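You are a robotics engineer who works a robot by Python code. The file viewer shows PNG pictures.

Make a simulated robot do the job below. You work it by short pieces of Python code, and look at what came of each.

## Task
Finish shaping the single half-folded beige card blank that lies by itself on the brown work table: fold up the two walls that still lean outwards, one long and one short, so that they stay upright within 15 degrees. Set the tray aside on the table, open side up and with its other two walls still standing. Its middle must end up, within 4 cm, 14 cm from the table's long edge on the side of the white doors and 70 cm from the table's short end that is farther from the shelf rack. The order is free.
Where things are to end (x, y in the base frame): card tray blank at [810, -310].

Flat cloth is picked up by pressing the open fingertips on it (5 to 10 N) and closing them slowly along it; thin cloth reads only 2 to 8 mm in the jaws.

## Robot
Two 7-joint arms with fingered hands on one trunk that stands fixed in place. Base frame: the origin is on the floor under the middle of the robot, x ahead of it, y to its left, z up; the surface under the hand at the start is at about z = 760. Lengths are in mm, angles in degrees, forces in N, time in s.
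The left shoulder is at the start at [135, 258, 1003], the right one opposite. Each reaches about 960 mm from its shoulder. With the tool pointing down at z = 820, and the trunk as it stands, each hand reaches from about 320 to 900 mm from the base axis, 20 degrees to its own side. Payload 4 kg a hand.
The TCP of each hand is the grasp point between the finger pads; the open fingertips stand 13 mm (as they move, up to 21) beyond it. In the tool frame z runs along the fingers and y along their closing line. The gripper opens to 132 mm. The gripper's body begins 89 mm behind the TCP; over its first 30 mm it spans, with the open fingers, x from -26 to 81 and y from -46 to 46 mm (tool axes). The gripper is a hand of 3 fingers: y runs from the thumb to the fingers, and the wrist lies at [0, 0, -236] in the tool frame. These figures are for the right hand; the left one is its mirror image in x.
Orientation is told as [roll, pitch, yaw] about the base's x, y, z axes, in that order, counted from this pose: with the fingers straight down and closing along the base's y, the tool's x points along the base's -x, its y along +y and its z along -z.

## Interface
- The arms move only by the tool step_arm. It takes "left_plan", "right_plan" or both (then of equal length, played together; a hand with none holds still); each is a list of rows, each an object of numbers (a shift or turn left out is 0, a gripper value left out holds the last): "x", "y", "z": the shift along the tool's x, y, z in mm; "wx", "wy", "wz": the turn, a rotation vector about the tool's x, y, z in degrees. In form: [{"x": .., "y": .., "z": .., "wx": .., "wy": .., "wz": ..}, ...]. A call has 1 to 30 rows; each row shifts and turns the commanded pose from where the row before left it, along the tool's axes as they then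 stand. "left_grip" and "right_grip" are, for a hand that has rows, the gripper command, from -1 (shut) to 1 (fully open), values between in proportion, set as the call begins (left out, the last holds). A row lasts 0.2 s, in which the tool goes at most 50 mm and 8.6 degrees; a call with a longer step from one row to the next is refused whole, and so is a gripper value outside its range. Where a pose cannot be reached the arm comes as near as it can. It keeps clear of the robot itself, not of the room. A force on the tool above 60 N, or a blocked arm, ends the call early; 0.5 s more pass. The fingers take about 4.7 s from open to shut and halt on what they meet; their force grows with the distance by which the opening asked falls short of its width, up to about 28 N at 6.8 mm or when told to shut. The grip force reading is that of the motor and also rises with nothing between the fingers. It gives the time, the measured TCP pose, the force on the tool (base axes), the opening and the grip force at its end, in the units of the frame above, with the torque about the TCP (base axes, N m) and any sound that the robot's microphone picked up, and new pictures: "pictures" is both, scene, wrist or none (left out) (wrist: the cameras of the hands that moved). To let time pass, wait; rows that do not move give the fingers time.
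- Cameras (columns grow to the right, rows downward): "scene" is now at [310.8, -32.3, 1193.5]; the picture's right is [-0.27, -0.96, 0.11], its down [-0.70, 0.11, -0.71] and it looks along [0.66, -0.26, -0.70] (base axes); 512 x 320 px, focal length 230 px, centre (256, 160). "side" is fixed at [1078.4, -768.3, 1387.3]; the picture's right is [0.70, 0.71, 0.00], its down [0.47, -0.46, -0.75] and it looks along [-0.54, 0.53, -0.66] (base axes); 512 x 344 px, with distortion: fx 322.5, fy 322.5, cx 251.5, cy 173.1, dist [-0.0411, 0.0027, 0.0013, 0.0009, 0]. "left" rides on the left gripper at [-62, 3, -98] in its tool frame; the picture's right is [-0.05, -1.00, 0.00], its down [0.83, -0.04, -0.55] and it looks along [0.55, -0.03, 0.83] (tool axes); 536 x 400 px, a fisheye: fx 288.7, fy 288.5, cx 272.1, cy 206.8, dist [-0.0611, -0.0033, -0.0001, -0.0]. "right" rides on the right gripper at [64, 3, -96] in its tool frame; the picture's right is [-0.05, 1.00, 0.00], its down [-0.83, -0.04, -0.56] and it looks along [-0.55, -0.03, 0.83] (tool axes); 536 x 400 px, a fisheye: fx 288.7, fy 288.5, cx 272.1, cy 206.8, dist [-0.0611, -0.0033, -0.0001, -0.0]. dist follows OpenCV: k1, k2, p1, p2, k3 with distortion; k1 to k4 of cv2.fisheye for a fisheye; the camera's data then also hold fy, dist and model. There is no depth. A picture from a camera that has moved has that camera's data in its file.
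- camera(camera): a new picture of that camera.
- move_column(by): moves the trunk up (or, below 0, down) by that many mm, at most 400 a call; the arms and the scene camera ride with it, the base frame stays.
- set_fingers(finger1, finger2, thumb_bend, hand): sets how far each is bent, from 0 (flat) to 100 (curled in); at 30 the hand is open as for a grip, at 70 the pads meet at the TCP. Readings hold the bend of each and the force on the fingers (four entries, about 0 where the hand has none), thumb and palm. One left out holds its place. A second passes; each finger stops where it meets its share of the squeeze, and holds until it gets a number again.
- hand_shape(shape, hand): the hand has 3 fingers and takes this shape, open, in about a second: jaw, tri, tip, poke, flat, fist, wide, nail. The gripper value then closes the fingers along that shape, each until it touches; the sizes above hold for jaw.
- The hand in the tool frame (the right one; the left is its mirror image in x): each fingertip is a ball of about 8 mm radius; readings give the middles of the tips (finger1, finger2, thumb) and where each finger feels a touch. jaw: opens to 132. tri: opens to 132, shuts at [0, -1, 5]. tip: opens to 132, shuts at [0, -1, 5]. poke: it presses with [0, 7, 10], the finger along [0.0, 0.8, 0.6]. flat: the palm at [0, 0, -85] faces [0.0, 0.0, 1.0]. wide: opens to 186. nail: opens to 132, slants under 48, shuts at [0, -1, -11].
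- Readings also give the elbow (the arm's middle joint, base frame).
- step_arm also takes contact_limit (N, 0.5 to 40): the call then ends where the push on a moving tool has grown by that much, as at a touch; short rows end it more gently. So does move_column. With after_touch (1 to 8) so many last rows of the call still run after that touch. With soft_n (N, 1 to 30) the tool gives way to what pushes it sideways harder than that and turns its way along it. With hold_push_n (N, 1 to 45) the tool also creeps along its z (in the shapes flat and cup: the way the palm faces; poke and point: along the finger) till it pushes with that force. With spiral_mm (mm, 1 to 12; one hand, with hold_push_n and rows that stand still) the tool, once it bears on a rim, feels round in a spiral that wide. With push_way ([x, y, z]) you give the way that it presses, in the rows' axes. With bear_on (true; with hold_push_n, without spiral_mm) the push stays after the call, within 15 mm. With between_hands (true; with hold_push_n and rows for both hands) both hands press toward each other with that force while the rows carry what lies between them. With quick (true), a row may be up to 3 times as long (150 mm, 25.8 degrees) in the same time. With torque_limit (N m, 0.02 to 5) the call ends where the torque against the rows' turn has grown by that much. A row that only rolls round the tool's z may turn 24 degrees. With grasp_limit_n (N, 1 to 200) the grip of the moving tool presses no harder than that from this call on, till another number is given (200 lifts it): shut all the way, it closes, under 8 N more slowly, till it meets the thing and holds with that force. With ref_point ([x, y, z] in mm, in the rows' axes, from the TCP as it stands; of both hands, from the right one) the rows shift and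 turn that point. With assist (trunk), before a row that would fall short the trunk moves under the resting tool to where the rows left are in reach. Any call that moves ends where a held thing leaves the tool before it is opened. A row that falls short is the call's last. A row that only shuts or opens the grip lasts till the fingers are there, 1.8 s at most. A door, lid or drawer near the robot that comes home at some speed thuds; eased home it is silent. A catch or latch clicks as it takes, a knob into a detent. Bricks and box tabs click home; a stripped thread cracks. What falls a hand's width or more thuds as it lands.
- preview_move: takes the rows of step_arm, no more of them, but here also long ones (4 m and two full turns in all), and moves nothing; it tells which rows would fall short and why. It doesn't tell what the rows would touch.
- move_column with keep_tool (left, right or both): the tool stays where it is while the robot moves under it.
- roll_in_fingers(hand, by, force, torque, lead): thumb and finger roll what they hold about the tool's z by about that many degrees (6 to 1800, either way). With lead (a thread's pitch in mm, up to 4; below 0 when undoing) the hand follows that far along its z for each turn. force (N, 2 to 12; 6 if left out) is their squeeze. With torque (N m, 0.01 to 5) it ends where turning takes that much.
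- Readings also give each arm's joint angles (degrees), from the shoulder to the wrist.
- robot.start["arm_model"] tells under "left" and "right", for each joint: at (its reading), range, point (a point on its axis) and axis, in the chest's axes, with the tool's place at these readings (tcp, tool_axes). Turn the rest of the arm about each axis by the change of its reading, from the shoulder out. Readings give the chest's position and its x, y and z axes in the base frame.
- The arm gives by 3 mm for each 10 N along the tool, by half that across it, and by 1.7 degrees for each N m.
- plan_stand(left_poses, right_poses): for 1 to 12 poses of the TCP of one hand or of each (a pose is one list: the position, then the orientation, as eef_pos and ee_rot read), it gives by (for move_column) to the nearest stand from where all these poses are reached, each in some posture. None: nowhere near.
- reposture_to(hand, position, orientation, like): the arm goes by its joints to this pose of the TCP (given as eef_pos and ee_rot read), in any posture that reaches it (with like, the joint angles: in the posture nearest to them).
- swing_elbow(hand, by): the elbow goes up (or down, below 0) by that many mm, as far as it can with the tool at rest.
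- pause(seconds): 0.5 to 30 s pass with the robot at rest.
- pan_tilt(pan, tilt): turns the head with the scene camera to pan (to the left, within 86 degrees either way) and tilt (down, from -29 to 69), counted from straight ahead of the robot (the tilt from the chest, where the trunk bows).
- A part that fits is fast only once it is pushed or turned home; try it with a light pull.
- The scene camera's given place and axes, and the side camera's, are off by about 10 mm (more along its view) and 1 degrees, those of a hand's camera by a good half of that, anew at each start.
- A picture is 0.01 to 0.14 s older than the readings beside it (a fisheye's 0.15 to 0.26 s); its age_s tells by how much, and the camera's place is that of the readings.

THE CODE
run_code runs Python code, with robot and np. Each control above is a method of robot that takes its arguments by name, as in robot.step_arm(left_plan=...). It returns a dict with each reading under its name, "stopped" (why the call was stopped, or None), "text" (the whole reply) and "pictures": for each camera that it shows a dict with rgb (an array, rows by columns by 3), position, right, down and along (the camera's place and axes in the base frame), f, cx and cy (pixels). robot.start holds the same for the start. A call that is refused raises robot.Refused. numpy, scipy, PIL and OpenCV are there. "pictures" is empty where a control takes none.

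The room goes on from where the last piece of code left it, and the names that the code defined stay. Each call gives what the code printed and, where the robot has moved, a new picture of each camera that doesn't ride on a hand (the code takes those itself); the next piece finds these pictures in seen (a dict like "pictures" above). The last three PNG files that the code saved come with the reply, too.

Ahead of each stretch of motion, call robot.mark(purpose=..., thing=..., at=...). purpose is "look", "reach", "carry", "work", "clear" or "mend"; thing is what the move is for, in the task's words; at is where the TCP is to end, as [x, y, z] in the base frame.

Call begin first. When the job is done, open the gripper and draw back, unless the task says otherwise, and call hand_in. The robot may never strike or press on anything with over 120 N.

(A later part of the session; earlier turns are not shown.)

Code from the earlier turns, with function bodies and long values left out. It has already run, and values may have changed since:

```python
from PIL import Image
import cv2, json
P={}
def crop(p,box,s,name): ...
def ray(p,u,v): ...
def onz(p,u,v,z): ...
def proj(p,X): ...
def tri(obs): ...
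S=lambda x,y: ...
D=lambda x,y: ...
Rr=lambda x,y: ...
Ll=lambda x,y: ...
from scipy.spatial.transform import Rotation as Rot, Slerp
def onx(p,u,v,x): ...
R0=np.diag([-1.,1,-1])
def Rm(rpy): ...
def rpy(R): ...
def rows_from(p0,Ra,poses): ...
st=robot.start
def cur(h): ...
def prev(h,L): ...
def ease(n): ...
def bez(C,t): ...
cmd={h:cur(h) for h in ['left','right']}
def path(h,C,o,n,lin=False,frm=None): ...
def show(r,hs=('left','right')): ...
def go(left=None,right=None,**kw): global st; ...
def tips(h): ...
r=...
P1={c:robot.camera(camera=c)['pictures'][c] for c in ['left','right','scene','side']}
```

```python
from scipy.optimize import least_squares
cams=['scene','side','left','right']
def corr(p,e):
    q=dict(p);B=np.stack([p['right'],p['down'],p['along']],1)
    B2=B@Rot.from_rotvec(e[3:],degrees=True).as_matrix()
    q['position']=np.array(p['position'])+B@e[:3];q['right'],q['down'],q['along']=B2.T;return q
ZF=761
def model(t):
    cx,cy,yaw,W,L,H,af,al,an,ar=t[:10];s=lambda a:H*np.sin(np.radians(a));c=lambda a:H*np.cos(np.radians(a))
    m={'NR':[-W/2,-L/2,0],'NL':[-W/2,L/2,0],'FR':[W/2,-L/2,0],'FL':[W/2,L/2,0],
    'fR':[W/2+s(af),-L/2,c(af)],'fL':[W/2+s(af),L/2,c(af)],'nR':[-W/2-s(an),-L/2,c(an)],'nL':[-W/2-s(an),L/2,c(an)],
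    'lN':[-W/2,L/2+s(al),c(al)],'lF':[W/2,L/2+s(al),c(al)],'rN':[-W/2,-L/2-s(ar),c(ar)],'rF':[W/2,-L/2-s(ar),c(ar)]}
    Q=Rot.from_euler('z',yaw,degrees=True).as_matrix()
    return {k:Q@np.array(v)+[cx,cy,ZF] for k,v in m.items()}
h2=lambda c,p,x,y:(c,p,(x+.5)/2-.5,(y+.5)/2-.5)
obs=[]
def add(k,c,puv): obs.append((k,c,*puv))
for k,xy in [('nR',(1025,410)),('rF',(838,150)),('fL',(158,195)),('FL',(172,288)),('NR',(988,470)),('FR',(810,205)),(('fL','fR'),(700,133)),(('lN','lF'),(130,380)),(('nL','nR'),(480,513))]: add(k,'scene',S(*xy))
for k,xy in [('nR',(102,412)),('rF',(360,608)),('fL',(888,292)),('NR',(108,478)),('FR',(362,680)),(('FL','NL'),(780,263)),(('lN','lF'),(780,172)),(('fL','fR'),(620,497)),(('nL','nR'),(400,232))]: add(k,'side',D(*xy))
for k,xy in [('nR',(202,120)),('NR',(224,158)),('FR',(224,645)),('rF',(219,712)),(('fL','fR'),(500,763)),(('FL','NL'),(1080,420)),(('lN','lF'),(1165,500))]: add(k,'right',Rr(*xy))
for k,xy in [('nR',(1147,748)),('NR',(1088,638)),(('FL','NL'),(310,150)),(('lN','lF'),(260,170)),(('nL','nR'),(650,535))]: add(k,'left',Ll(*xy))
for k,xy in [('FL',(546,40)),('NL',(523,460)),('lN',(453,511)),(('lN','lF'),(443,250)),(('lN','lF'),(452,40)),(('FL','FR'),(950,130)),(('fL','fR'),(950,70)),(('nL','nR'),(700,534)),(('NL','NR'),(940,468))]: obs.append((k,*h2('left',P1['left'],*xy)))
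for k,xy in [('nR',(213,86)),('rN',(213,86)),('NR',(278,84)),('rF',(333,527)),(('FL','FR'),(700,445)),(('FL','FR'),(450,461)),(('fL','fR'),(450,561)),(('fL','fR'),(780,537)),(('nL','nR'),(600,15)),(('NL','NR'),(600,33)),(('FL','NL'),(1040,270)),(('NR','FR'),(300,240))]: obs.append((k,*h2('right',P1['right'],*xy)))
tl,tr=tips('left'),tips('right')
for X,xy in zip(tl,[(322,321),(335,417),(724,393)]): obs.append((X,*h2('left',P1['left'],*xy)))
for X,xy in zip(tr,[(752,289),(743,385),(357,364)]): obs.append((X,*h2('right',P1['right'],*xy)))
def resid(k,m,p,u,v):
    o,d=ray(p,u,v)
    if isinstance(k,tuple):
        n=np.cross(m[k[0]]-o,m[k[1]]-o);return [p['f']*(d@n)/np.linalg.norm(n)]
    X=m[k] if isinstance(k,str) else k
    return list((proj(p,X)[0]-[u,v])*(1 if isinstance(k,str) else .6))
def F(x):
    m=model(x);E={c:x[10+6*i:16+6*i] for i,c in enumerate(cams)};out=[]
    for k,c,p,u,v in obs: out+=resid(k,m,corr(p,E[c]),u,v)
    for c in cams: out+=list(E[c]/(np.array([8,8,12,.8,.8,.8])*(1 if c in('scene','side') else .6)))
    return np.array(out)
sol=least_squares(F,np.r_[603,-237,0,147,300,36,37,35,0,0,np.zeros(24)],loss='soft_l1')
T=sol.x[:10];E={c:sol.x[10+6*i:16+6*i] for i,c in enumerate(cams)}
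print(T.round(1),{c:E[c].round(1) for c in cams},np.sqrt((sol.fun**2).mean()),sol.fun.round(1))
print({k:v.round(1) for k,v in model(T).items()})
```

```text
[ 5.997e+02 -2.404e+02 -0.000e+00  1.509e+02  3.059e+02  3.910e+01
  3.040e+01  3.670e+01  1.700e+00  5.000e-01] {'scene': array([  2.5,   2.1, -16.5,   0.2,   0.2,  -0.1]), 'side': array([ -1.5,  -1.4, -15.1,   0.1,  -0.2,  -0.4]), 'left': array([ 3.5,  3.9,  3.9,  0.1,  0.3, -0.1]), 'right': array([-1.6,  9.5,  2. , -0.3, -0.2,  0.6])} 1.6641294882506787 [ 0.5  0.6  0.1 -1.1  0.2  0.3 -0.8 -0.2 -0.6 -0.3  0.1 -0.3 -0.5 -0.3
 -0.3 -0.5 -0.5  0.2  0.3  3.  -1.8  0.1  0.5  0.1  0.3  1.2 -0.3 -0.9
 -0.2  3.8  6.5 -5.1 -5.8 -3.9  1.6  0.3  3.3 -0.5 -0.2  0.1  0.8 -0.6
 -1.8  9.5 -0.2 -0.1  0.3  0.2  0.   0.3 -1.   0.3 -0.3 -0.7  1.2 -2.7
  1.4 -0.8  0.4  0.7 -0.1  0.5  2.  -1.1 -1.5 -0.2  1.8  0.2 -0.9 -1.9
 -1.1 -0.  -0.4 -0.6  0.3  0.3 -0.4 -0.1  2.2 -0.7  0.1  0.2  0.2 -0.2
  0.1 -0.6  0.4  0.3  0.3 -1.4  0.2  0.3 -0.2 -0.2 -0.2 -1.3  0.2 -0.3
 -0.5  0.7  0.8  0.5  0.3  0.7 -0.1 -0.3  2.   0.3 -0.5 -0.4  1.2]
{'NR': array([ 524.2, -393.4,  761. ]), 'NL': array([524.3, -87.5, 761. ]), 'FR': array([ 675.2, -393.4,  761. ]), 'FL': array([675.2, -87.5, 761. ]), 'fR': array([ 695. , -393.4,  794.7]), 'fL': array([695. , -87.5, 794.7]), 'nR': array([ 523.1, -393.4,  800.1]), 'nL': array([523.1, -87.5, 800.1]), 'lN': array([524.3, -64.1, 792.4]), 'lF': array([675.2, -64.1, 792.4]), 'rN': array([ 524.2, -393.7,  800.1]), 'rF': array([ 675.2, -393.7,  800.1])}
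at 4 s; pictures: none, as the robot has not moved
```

```python
o2=[]
for k,c,p,u,v in obs:
    if p is P['right'] and isinstance(k,str) and k in('nR','NR'): k={'nR':'NR','NR':'nR'}[k]; u=u-1.5 if k=='nR' else u
    if p is P['right'] and isinstance(k,str) and k=='FR': k=('FL','FR')
    if p is P['left'] and isinstance(k,str) and k=='NR': k=('NR','FR')
    o2.append((k,c,p,u,v))
obs=o2
sol=least_squares(F,sol.x,loss='soft_l1')
T=sol.x[:10];E={c:sol.x[10+6*i:16+6*i] for i,c in enumerate(cams)}
np.set_printoptions(suppress=True,linewidth=150)
print(T.round(1),{c:E[c].round(1) for c in cams},np.sqrt((sol.fun**2).mean()),sol.fun.round(1))
print({k:v.round(1) for k,v in model(T).items()})
cs=lambda c,PP=P:corr(PP[c],E[c])
print('table far',[onz(cs('scene'),u,v,760).round() for u,v in [(25,125),(200,116),(400,106)]], [onz(cs('side'),u,v,760).round() for u,v in [(462,139),(292,343)]],[onz(cs('right'),u,v,760).round() for u,v in [(200,307),(330,303)]])
```

```text
[ 599.7 -240.5   -0.   151.4  306.    39.4   30.3   36.5    0.6   -0. ] {'scene': array([  2.4,   1.6, -16.5,   0.1,   0.3,  -0.1]), 'side': array([ -1.4,  -1.6, -15.8,   0.1,  -0.2,  -0.4]), 'left': array([ 3.3,  4.1,  3.5,  0.2,  0.4, -0.1]), 'right': array([-1.8,  9.4,  2. , -0.3, -0.1,  0.5])} 0.8857840920647706 [ 0.5  0.4  0.1 -1.1  0.2  0.2 -0.8 -0.1 -0.5 -0.1  0.1 -0.2 -0.5 -0.3 -0.2 -0.4 -0.5  0.3  0.2  3.  -1.8 -0.   0.4  0.1  0.3  1.3 -0.3 -0.8 -0.1
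 -0.8  1.3  0.7 -1.   1.2  0.1  3.2 -0.4  0.  -0.1  0.6 -0.3  0.2 -0.3 -0.1  0.1  0.5 -0.   0.  -0.9 -0.   0.  -0.8  0.9 -3.1  1.1 -0.5  0.1  0.5
  0.1  0.6  0.8 -1.2 -2.5 -0.3  1.8  0.2 -1.1 -1.7 -0.7  0.7 -1.1 -0.4  0.2  0.5 -0.6 -0.   2.  -1.   0.   0.3  0.3 -0.2  0.1 -0.6  0.2  0.3  0.2
 -1.4  0.2  0.3 -0.1 -0.2 -0.2 -1.3  0.2 -0.3 -0.5  0.7  0.9  0.5  0.4  0.9 -0.3 -0.4  1.9  0.3 -0.7 -0.2  1. ]
{'NR': array([ 523.9, -393.5,  761. ]), 'NL': array([524. , -87.5, 761. ]), 'FR': array([ 675.3, -393.6,  761. ]), 'FL': array([675.5, -87.6, 761. ]), 'fR': array([ 695.2, -393.6,  795. ]), 'fL': array([695.4, -87.6, 795. ]), 'nR': array([ 523.5, -393.5,  800.4]), 'nL': array([523.6, -87.5, 800.4]), 'lN': array([524. , -64.1, 792.7]), 'lF': array([675.5, -64.1, 792.7]), 'rN': array([ 523.9, -393.5,  800.4]), 'rF': array([ 675.3, -393.6,  800.4])}
table far [array([953., 396., 760.]), array([948., -73., 760.]), array([ 937., -894.,  760.])] [array([943., 401., 760.]), array([ 963., -549.,  760.])] [array([ 950., -619.,  760.]), array([ 949., -344.,  760.])]
at 4 s; pictures: none, as the robot has not moved
```

```python
robot.mark(purpose='reach',thing='card tray blank',at=[595,-312,774])
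go(left=path('left',[[601,-89,790]],None,5),right=path('right',[[595,-312,781]],None,5))
robot.mark(purpose='work',thing='card tray blank (hold its floor down)',at=[595,-312,774])
r=go(right=path('right',[[595,-312,781]],None,6),hold_push_n=7,bear_on=True)
print(r['text'])
def pics():
    return {c:robot.camera(camera=c)['pictures'][c] for c in cams}
def over(PP,c,t,s=2,box=None,name=None):
    p=corr(PP[c],E[c]);m=model(t);im=cv2.resize(np.ascontiguousarray(PP[c]['rgb']),None,fx=s,fy=s,interpolation=cv2.INTER_CUBIC)
    for a,b in [('NR','NL'),('NL','FL'),('FL','FR'),('FR','NR'),('fR','fL'),('nR','nL'),('lN','lF'),('rN','rF')]:
        X=np.linspace(m[a],m[b],14);X=X[(X-p['position'])@p['along']>5]
        if len(X)==0: continue
        for u,v in proj(p,X): cv2.circle(im,(int(round((u+.5)*s-.5)),int(round((v+.5)*s-.5))),1,(255,0,0) if a[0].isupper() else (0,0,255),-1)
    if box: im=im[box[1]*s:box[3]*s,box[0]*s:box[2]*s]
    Image.fromarray(im).save(name)
P2=pics();over(P2,'left',T,name='a.png');over(P2,'right',T,name='b.png');print(tips('left'),tips('right'))
```

```text
t 5.4 stopped None []
  left [602.1, -88.8, 789.9] [0.2, 0.1, 0.0] F [-0.5, 0.0, -0.7] w 65.4 ff [0.0, 0.1, 0.0, 0.1, 0.1, 0.1]
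  right [595.0, -311.1, 781.1] [0.0, 0.1, 0.0] F [0.3, 0.1, -0.2] w 66.6 ff [0.0, 0.0, 0.0, 0.1, 0.0, 0.0]
t 7.1 stopped None []
  left [602.3, -89.3, 789.9] [0.2, 0.1, 0.0] F [-0.4, 0.0, -0.2] w 65.4 ff [0.0, 0.0, 0.0, 0.0, 0.0, 0.0]
  right [593.6, -311.0, 774.7] [0.4, 0.0, 0.0] F [-0.1, -0.9, 7.5] w 66.0 ff [3.0, 2.3, 0.0, 0.0, 2.1, 0.0]
t: 7.1
left_eef_pos: [602.3, -89.3, 789.9]
left_ee_rot: [0.2, 0.1, 0.0]
left_wrist_force: [-0.4, 0.0, -0.2]
left_mean force: [-0.06, 0.0, -0.03]
left_ft_torque: [-0.01, -0.01, 0.01]
left_grip_width: 65.4
left_grasp_force: 0.1
left_shape: jaw
left_bend: [50.0, 50.0, 50.0]
left_finger forces: [0.0, 0.0, 0.0, 0.0, 0.0, 0.0]
left_fingertips: [[-12.0, 40.5, 5.3], [12.9, 41.0, 4.4], [0.1, -41.7, 3.7]]
left_joint angles: [121.9, 6.2, -99.0, 72.7, -78.7, 85.2, -24.7]
left_elbow: [471.5, 265.2, 1056.8]
right_eef_pos: [593.6, -311.0, 774.7]
right_ee_rot: [0.4, 0.0, 0.0]
right_wrist_force: [-0.1, -0.9, 7.5]
right_mean force: [-0.11, -0.16, 4.35]
right_still pressing with: 7
right_ft_torque: [0.07, 0.0, 0.01]
right_grip_width: 66.0
right_grasp_force: 0.0
right_shape: jaw
right_bend: [50.0, 50.0, 50.0]
right_finger forces: [3.0, 2.3, 0.0, 0.0, 2.1, 0.0]
right_fingertips: [[11.7, 41.3, 5.2], [-11.4, 41.3, 5.2], [0.0, -43.2, 3.8]]
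right_touch: [[10.6, 42.1, 13.6], [-12.1, 42.0, 14.4], [0.2, -47.5, 14.0]]
right_joint angles: [135.3, 63.3, -116.8, 100.8, -81.0, 81.8, 124.5]
right_elbow: [305.6, -550.0, 1059.4]
right joints allow a turn about the tool's z of: [50.0, -290.0]
trunk travel left (down, up): [-69.0, 393.0]
chest position: [103.2, -1.8, 1018.8]
chest axes: [[0.9229, 0.0005, -0.385], [0.0, 1.0, 0.0015], [0.385, -0.0014, 0.9229]]
head pan, tilt: [-16.7, 22.8]
[[ 614.3  -48.8  784.7]
 [ 589.4  -48.3  785.7]
 [ 602.2 -131.   786.1]] [[ 581.9 -269.7  769.8]
 [ 605.  -269.7  769.8]
 [ 593.6 -354.2  770.6]]
at 7 s; pictures: scene, side, a.png, b.png
```

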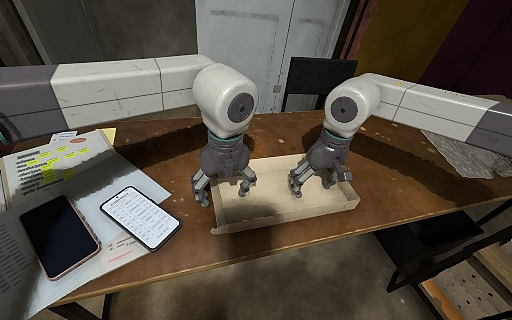

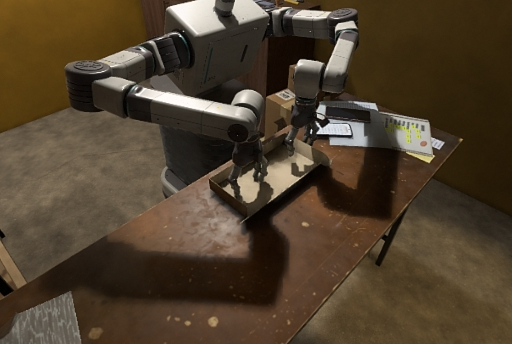

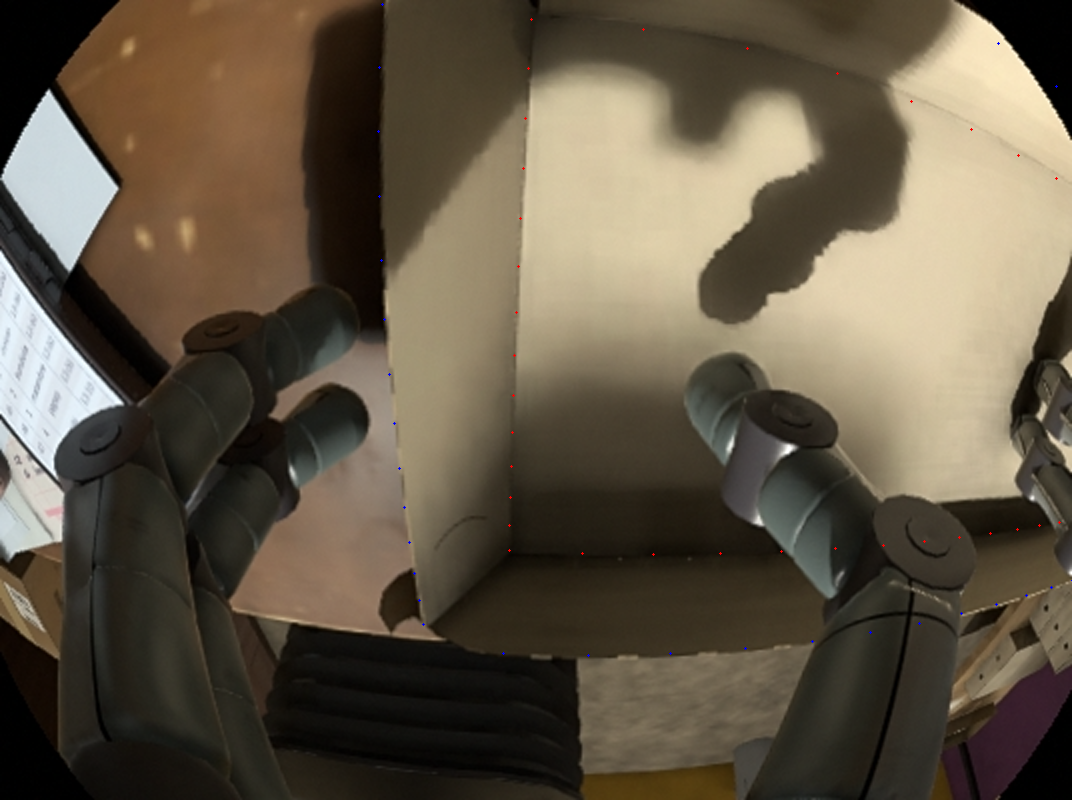

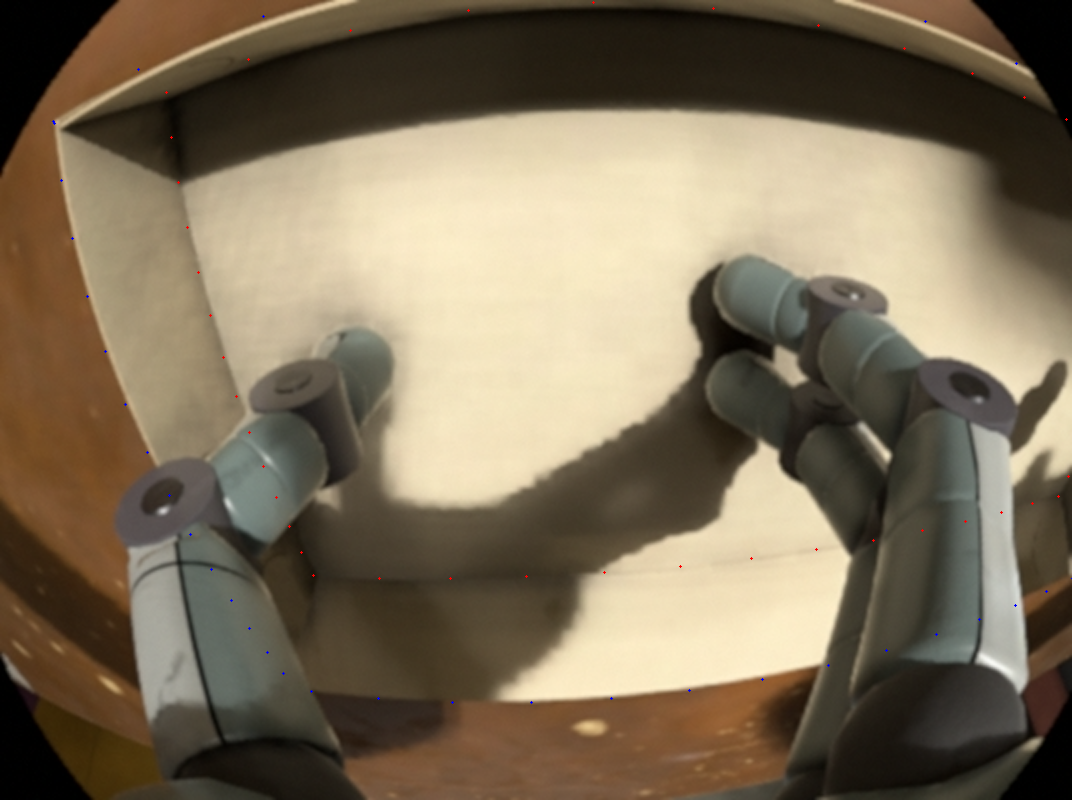

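```python
robot.mark(purpose='work',thing='short wall of the card tray blank',at=[601,-121,790])
r=go(left=path('left',[[601,-121,790]],None,8,lin=True),contact_limit=6)
print(r['text'])
P3=pics();t=T.copy();t[7]=0;over(P3,'left',t,name='a.png');over(P3,'side',t,6,(195,110,355,235),name='b.png');print(tips('left'),tips('right'))
```

```text
t 9.1 stopped None ['heard: thud']
  left [600.2, -121.7, 791.6] [0.2, 0.1, 0.0] F [-0.2, 1.2, 0.3] w 66.0 ff [0.3, 0.4, 0.0, 0.1, 0.1, 0.0]
  right [593.6, -311.2, 774.8] [0.5, 0.1, 0.0] F [-1.4, -1.1, 7.5] w 65.5 ff [2.8, 2.9, 0.0, 0.0, 1.4, 0.0]
t: 9.1
left_eef_pos: [600.2, -121.7, 791.6]
left_ee_rot: [0.2, 0.1, 0.0]
left_wrist_force: [-0.2, 1.2, 0.3]
left_ft_torque: [0.03, 0.01, 0.01]
left_grip_width: 66.0
left_grasp_force: 0.1
left_shape: jaw
left_bend: [50.0, 50.0, 50.0]
left_finger forces: [0.3, 0.4, 0.0, 0.1, 0.1, 0.0]
left_fingertips: [[-12.0, 40.5, 5.3], [12.9, 41.0, 4.4], [0.1, -41.7, 3.7]]
left_touch: [[-12.7, 34.2, 6.2], [12.2, 33.7, 5.8], -]
left_joint angles: [121.5, 0.8, -98.7, 67.3, -78.4, 85.7, -24.6]
left_elbow: [470.2, 230.2, 1056.1]
right_eef_pos: [593.6, -311.2, 774.8]
right_ee_rot: [0.5, 0.1, 0.0]
right_wrist_force: [-1.4, -1.1, 7.5]
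right_still pressing with: 7
right_ft_torque: [0.16, 0.03, 0.04]
right_grip_width: 65.5
right_grasp_force: 0.1
right_shape: jaw
right_bend: [50.0, 50.0, 50.0]
right_finger forces: [2.8, 2.9, 0.0, 0.0, 1.4, 0.0]
right_fingertips: [[11.7, 41.3, 5.2], [-11.4, 41.3, 5.2], [0.0, -41.9, 4.3]]
right_touch: [[11.0, 41.9, 13.6], [-11.8, 41.8, 14.4], [-0.9, -47.2, 13.4]]
right_joint angles: [135.3, 63.3, -116.8, 100.8, -80.9, 81.9, 124.4]
right_elbow: [305.6, -550.0, 1059.4]
left joints allow a turn about the tool's z of: [140.0, -200.0]
trunk travel left (down, up): [-69.0, 393.0]
chest position: [103.3, -1.9, 1018.8]
chest axes: [[0.9229, 0.0007, -0.3851], [0.0, 1.0, 0.0017], [0.3851, -0.0016, 0.9229]]
head pan, tilt: [-16.7, 22.8]
heard: thud
[[ 612.2  -81.2  786.4]
 [ 587.3  -80.7  787.4]
 [ 600.1 -163.4  787.8]] [[ 581.9 -269.9  770. ]
 [ 605.  -269.9  769.9]
 [ 593.6 -353.1  770.1]]
at 9 s; pictures: scene, side, a.png, b.png
```

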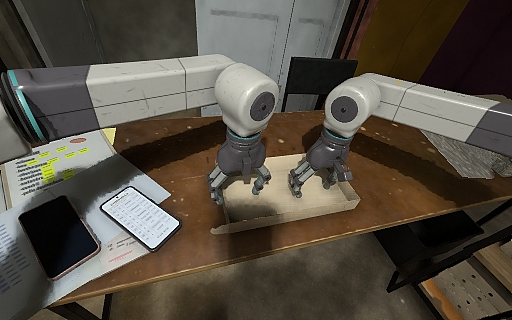

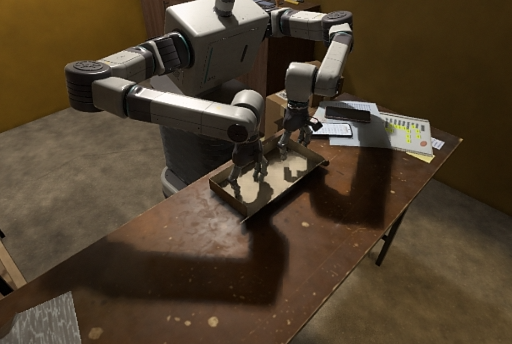

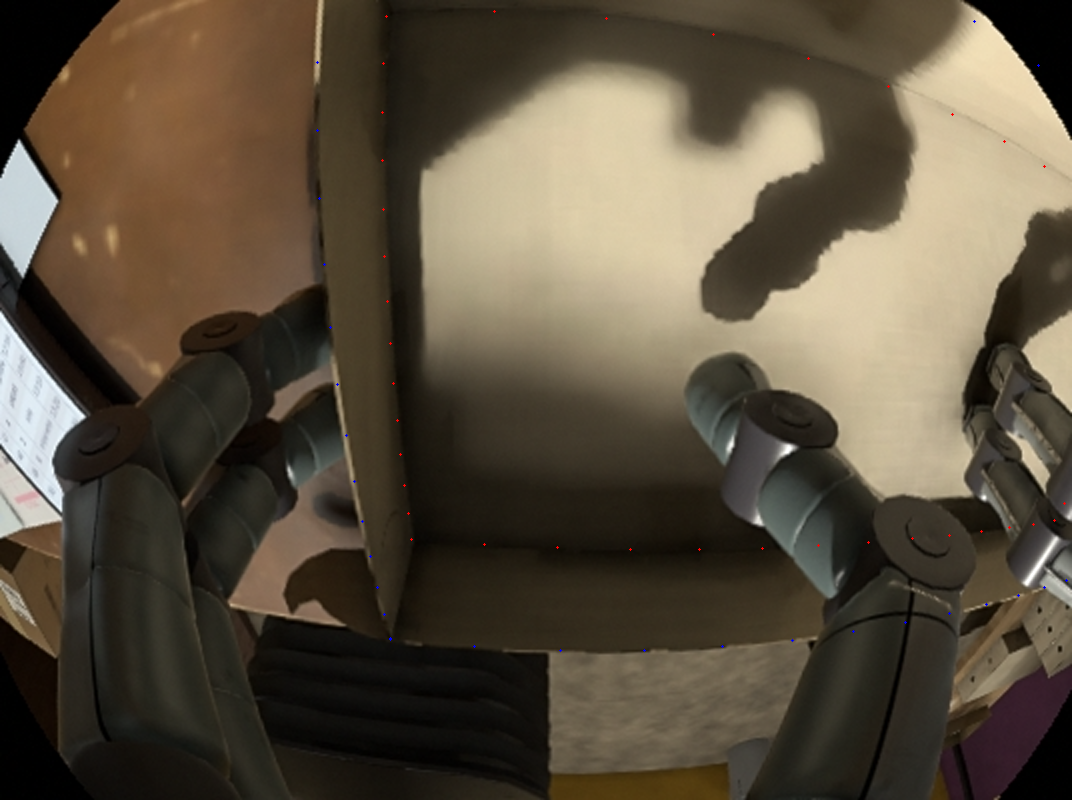

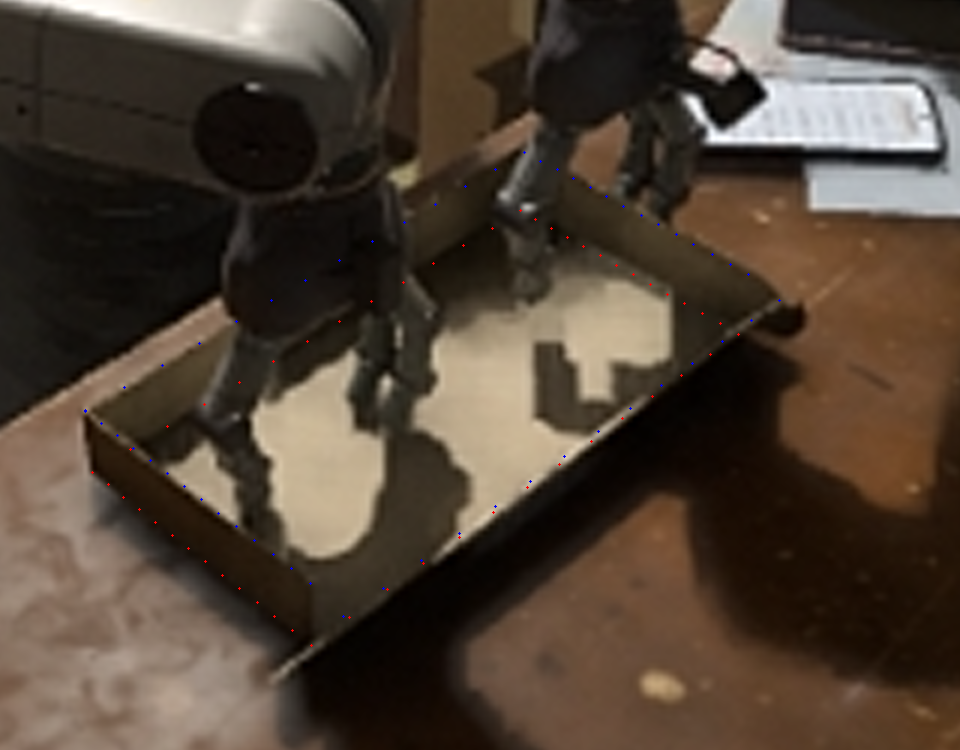

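```python
robot.mark(purpose='work',thing='short wall of the card tray blank',at=[601,-127,790])
r=go(left=path('left',[[601,-127,790]],None,5,lin=True),contact_limit=3)
print(r.get('left_touch'))
P4=pics();t=T.copy();t[7]=-13;over(P4,'left',t,name='a.png');over(P4,'side',t,6,(195,110,355,235),name='b.png');print(tips('left'),tips('right'))
```

```text
t 10.6 stopped None []
  left [599.0, -127.9, 792.1] [0.3, 0.1, 0.0] F [-0.4, 2.3, -0.3] w 66.6 ff [1.0, 0.9, 0.0, 0.0, 0.0, 0.0]
  right [593.7, -311.2, 774.8] [0.5, 0.0, 0.0] F [-1.6, -1.2, 6.2] w 66.1 ff [2.9, 3.0, 0.0, 0.0, 0.7, 0.0]
[[-11.9, 35.3, 6.4], [12.6, 35.4, 7.1], None]
[[ 611.3  -85.6  787.8]
 [ 586.9  -85.9  787.6]
 [ 598.9 -169.6  788.2]] [[ 582.  -269.9  770. ]
 [ 605.1 -269.9  770. ]
 [ 593.7 -353.1  770.1]]
at 11 s; pictures: scene, side, a.png, b.png
```

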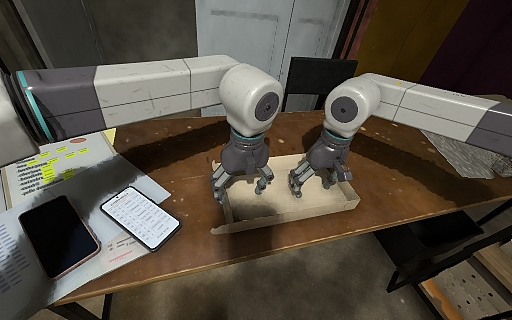

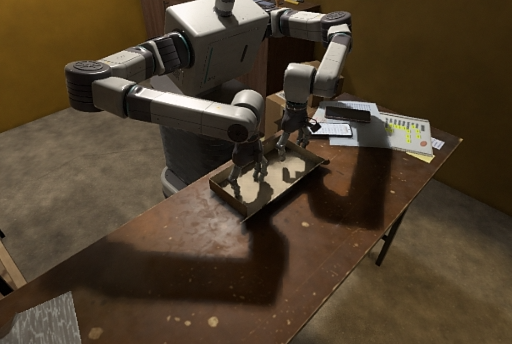

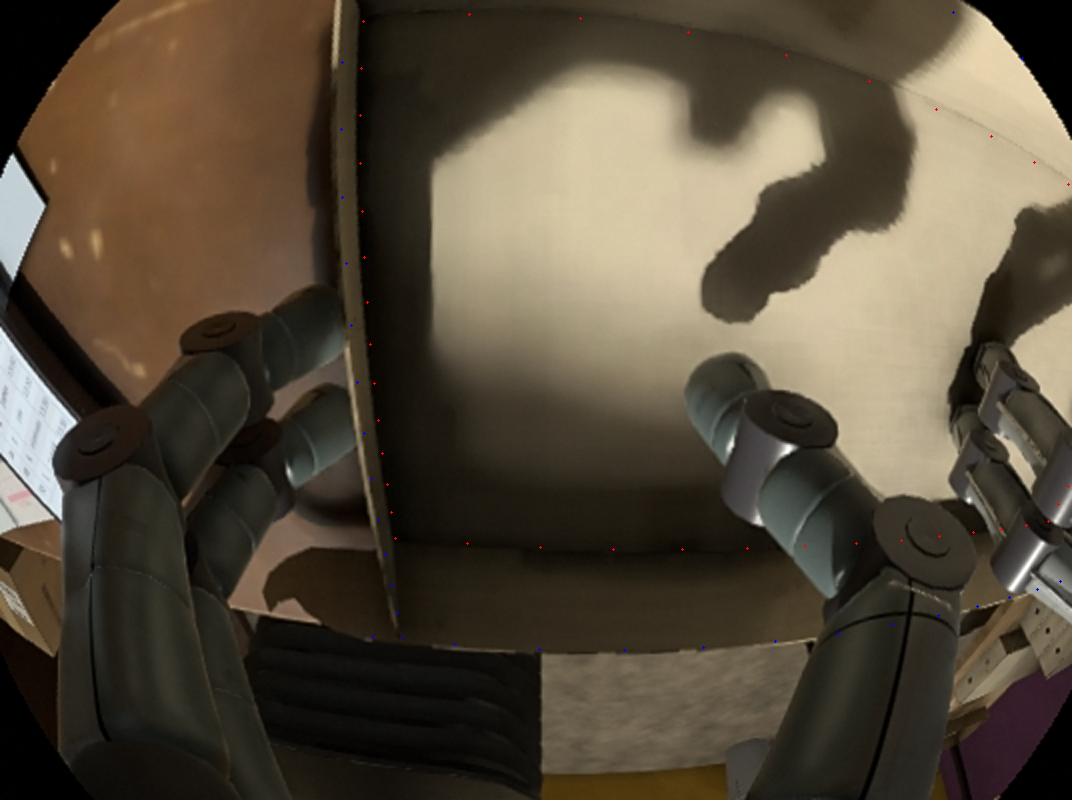

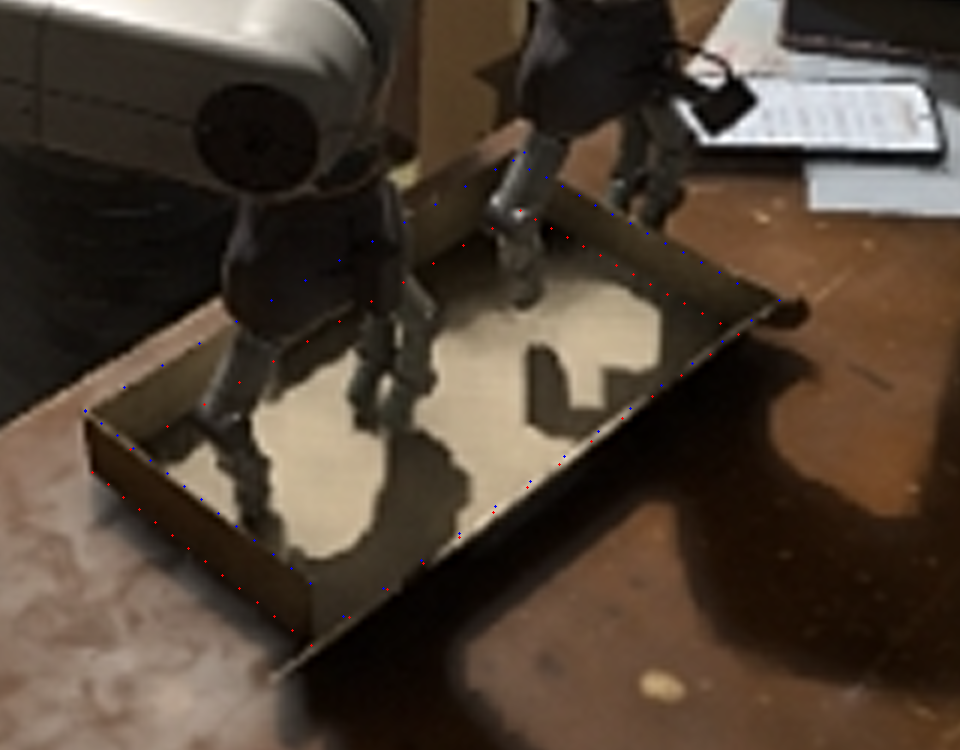

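```python
robot.mark(purpose='clear',thing='short wall of the card tray blank',at=[601,-107,792])
r=go(left=path('left',[[601,-107,792]],None,4))
print(r.get('left_touch'))
P5=pics();t=T.copy();t[7]=0;over(P5,'left',t,name='a.png');over(P5,'side',t,6,(195,110,355,235),name='b.png');print(tips('left'),tips('right'))
```

```text
t 12.1 stopped None ['heard: thud']
  left [599.0, -106.4, 794.2] [0.2, 0.1, 0.0] F [0.0, 0.2, 0.2] w 65.7 ff [0.1, 0.0, 0.1, 0.0, 0.0, 0.1]
  right [593.7, -310.9, 774.8] [0.6, 0.0, -0.1] F [-1.1, -1.4, 6.7] w 66.0 ff [2.6, 3.7, 0.0, 0.0, 0.3, 0.0]
None
[[ 610.9  -65.4  789.1]
 [ 587.9  -66.   789.6]
 [ 598.9 -148.1  790.4]] [[ 582.1 -269.5  770. ]
 [ 605.2 -269.6  770. ]
 [ 593.6 -352.8  770.1]]
at 12 s; pictures: scene, side, a.png, b.png
```

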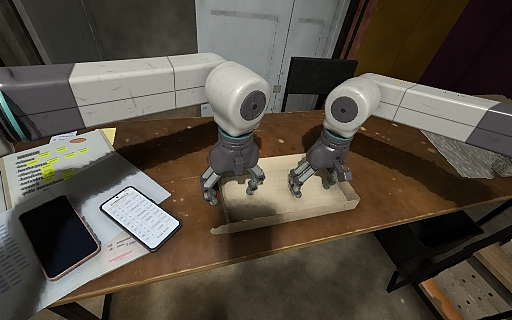

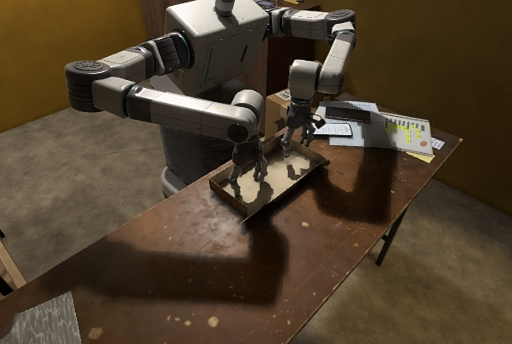

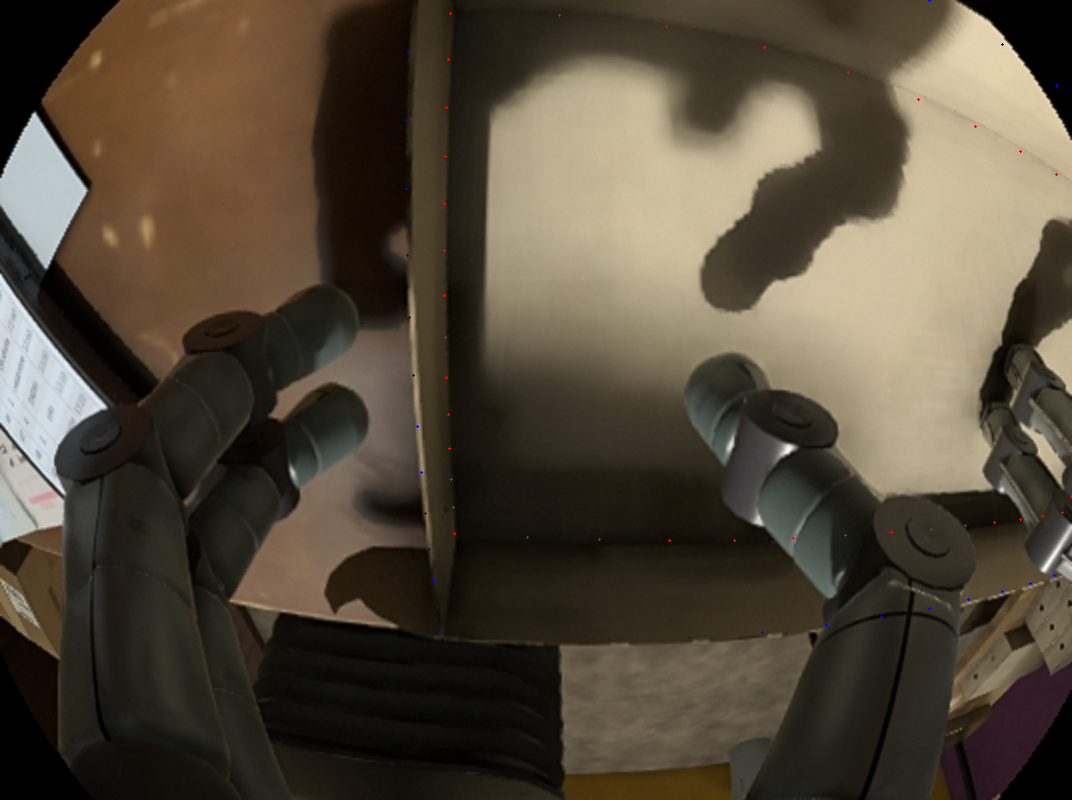

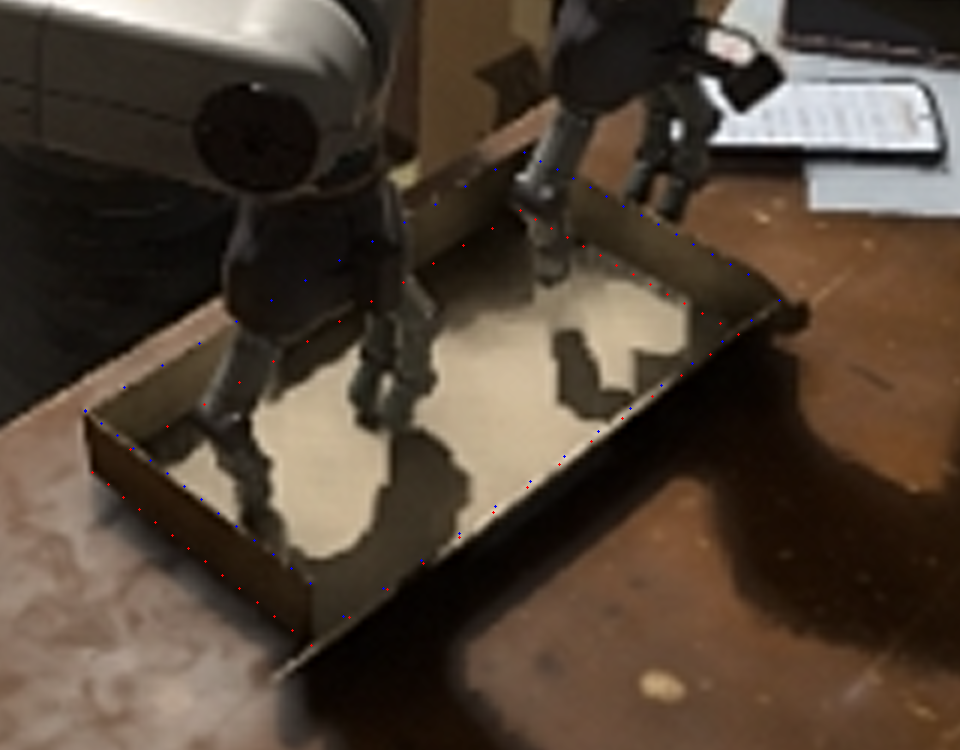

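```python
T[7]=0
ss=lambda t,a,b:(lambda x:3*x*x-2*x**3)(np.clip((t-a)/(b-a),0,1))
p0,Ra=cmd['left'];p1=np.array([673,-172,790.]);Rb=Rm([0,-10,-90]);sl=Slerp([0,1],Rot.from_matrix([Ra,Rb]))
n=20;L=[]
for t in np.arange(1,n+1)/n:
    p=p0+(p1-p0)*ss(t,.12,.82);p[2]=p0[2]+(838-p0[2])*ss(t,0,.36)+(790-838)*ss(t,.64,1)
    L.append((p,sl(ss(t,0,.87)).as_matrix()))
m=model(T);W=[]
for a,b,c,d in [('FR','FL','fR','fL'),('NL','FL','lN','lF'),('NR','NL','nR','nL')]:
    for u in np.linspace(0,1.25 if a=='NL' else 1,100):
        W+=list(np.linspace(m[a]+(m[b]-m[a])*u,m[c]+(m[d]-m[c])*u,10))
W=np.array(W)
print([round(min(np.linalg.norm(W-(p+R@np.array(f)),axis=1).min() for f in st['left_fingertips'])-8) for p,R in L])
print(robot.preview_move(left_plan=rows_from(*cmd['left'],L+[(np.array([635,-172,790.]),Rb)]))['text'])
```

```text
[13, 13, 12, 12, 16, 20, 23, 23, 25, 31, 30, 28, 28, 26, 22, 16, 11, 10, 12, 12]
every row is in reach
left fingertips at the last pose, as now bent (base frame): [[675.0, -185.0, 789.0], [675.0, -162.0, 785.0], [592.0, -173.0, 788.0]]
at 12 s; pictures: scene, side
```

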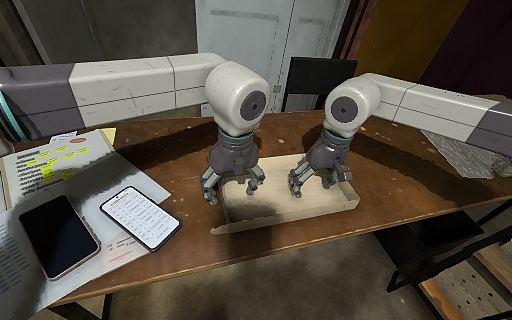

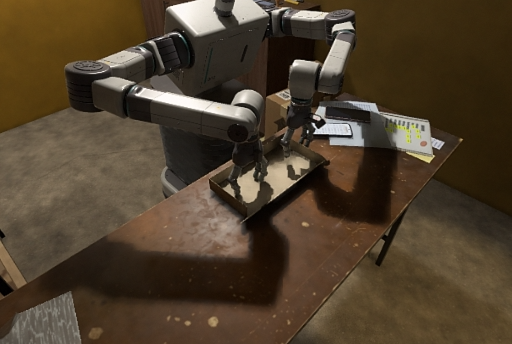

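```python
robot.mark(purpose='reach',thing='long wall of the card tray blank',at=[673,-172,790])
r=go(left=L)
print(r.get('right_still pressing with'))
P6=pics();over(P6,'left',T,name='a.png');over(P6,'side',T,6,(195,110,355,235),name='b.png');over(P6,'right',T,name='c.png');print(tips('left'),tips('right'))
```

```text
t 16.6 stopped None []
  left [673.4, -172.3, 794.1] [0.1, -10.3, -89.8] F [-0.1, 0.0, 0.0] w 65.7 ff [0.0, 0.1, 0.0, 0.0, 0.0, 0.1]
  right [594.7, -310.5, 774.6] [0.6, 0.0, 0.0] F [-0.3, -0.2, 7.4] w 65.8 ff [3.3, 3.3, 0.0, 0.0, 0.2, 0.0]
7
[[ 714.5 -184.8  791.2]
 [ 713.8 -162.1  787.5]
 [ 631.7 -173.   790.4]] [[ 582.9 -270.7  770.5]
 [ 607.2 -268.7  769.7]
 [ 594.7 -352.4  769.9]]
at 17 s; pictures: scene, side, a.png, b.png, c.png
```

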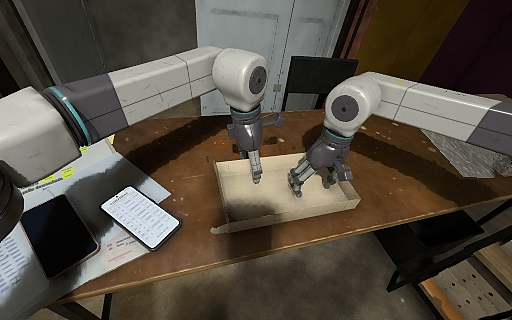

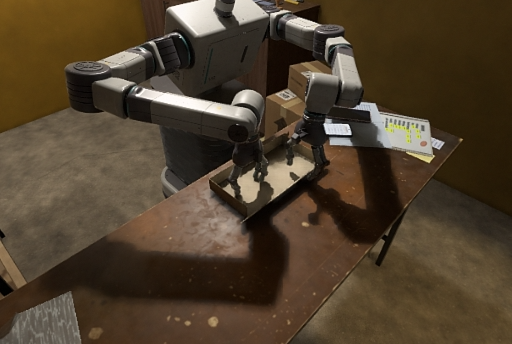

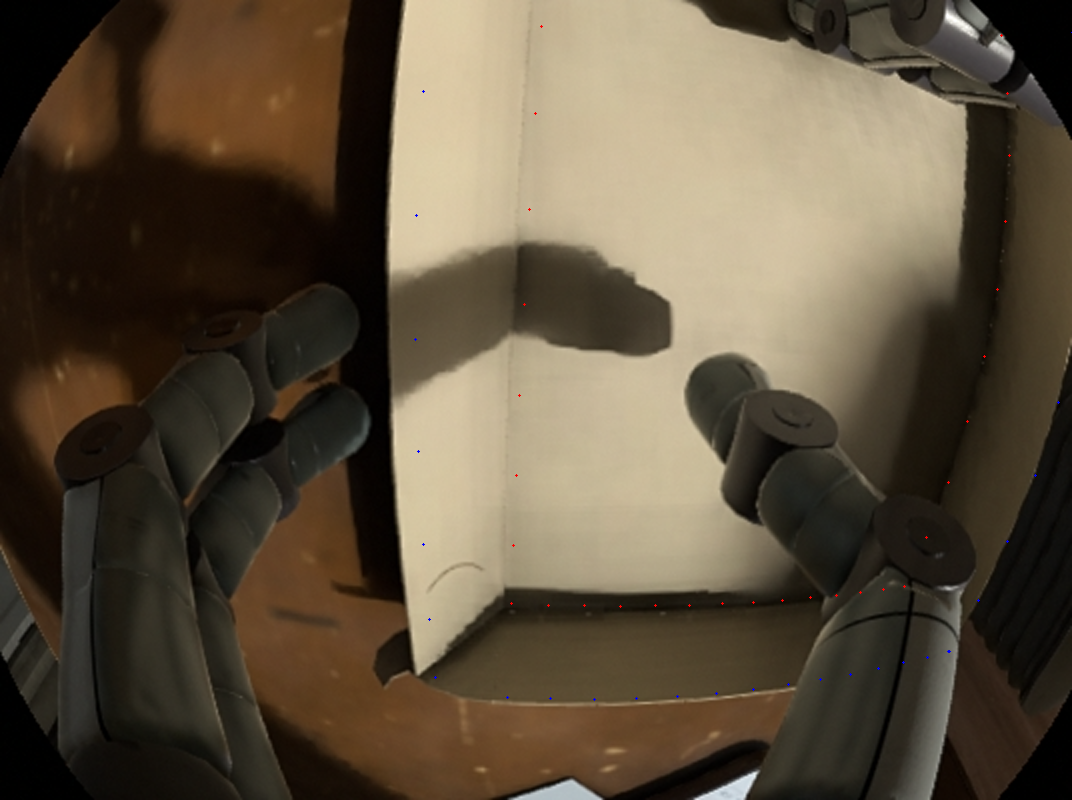

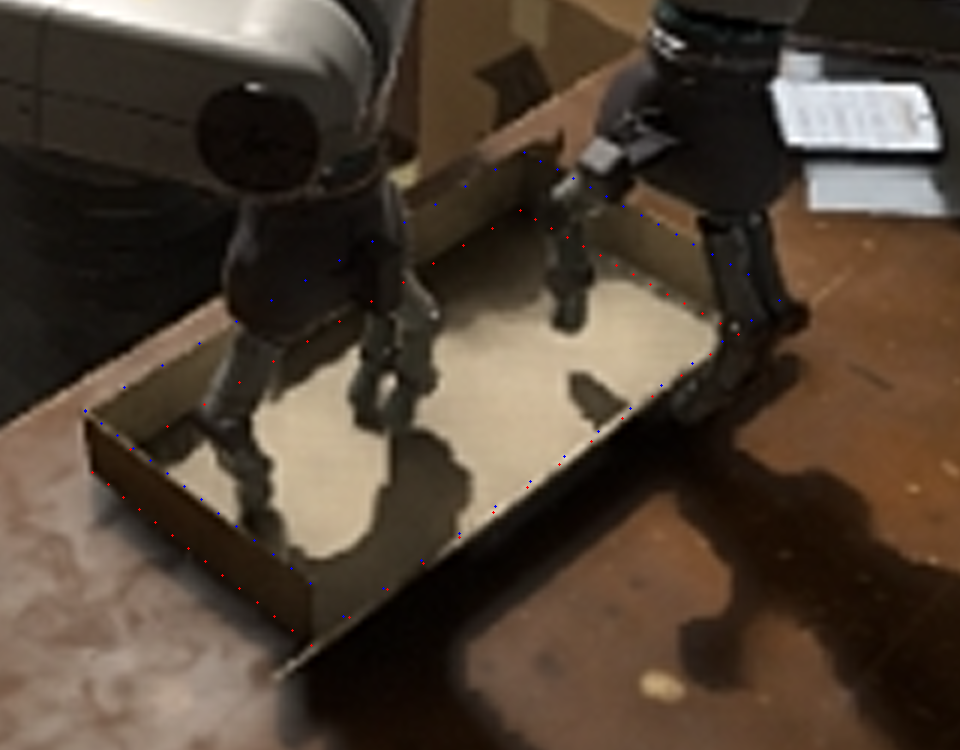

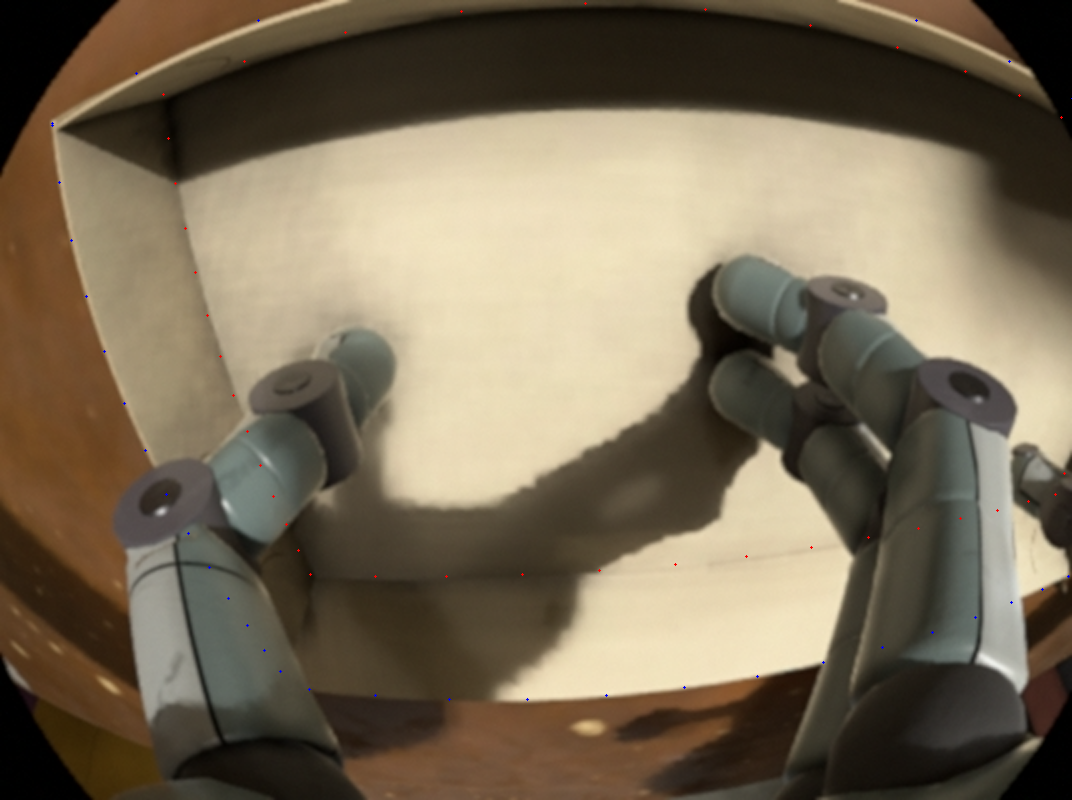

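```python
robot.mark(purpose='work',thing='long wall of the card tray blank',at=[636.5,-172,790])
L=[(np.array([x,-172,z]),Rb) for x,z in [(669,787.5),(665,786),(661,786),(657,786),(653,786),(649.5,786),(646.5,786),(644,786),(642,786),(640.5,786),(639,786),(637.7,786),(636.5,786)]]
r=go(left=L,contact_limit=5)
print(r.get('left_touch'))
P7=pics();t=T.copy();t[0]+=1;t[3]+=2;t[6]=-11;over(P7,'left',t,name='a.png');over(P7,'side',t,6,(195,110,355,235),name='b.png');print(tips('left'),tips('right'))
```

```text
t 19.9 stopped stopped in row 13 (left hand): the force on the tool changed by as much as was asked; the commanded pose now lies on the row's line, as far along as the tool got ['heard: thud']
  left [639.5, -171.1, 789.0] [0.2, -10.4, -89.8] F [3.6, 1.2, 1.8] w 66.6 ff [2.1, 2.1, 0.0, 0.1, 0.0, 0.0]
  right [594.6, -311.0, 774.9] [0.5, 0.2, 0.1] F [-1.8, -0.4, 8.2] w 67.4 ff [3.6, 2.0, 0.0, 0.0, 2.5, 0.0]
[[-12.2, 34.9, 6.2], [12.0, 35.7, 5.1], None]
[[ 682.  -183.4  784.9]
 [ 681.9 -160.   782. ]
 [ 597.8 -171.8  785.2]] [[ 582.7 -270.   770.3]
 [ 606.2 -267.3  770.4]
 [ 594.7 -352.9  770.2]]
at 20 s; pictures: scene, side, a.png, b.png
```

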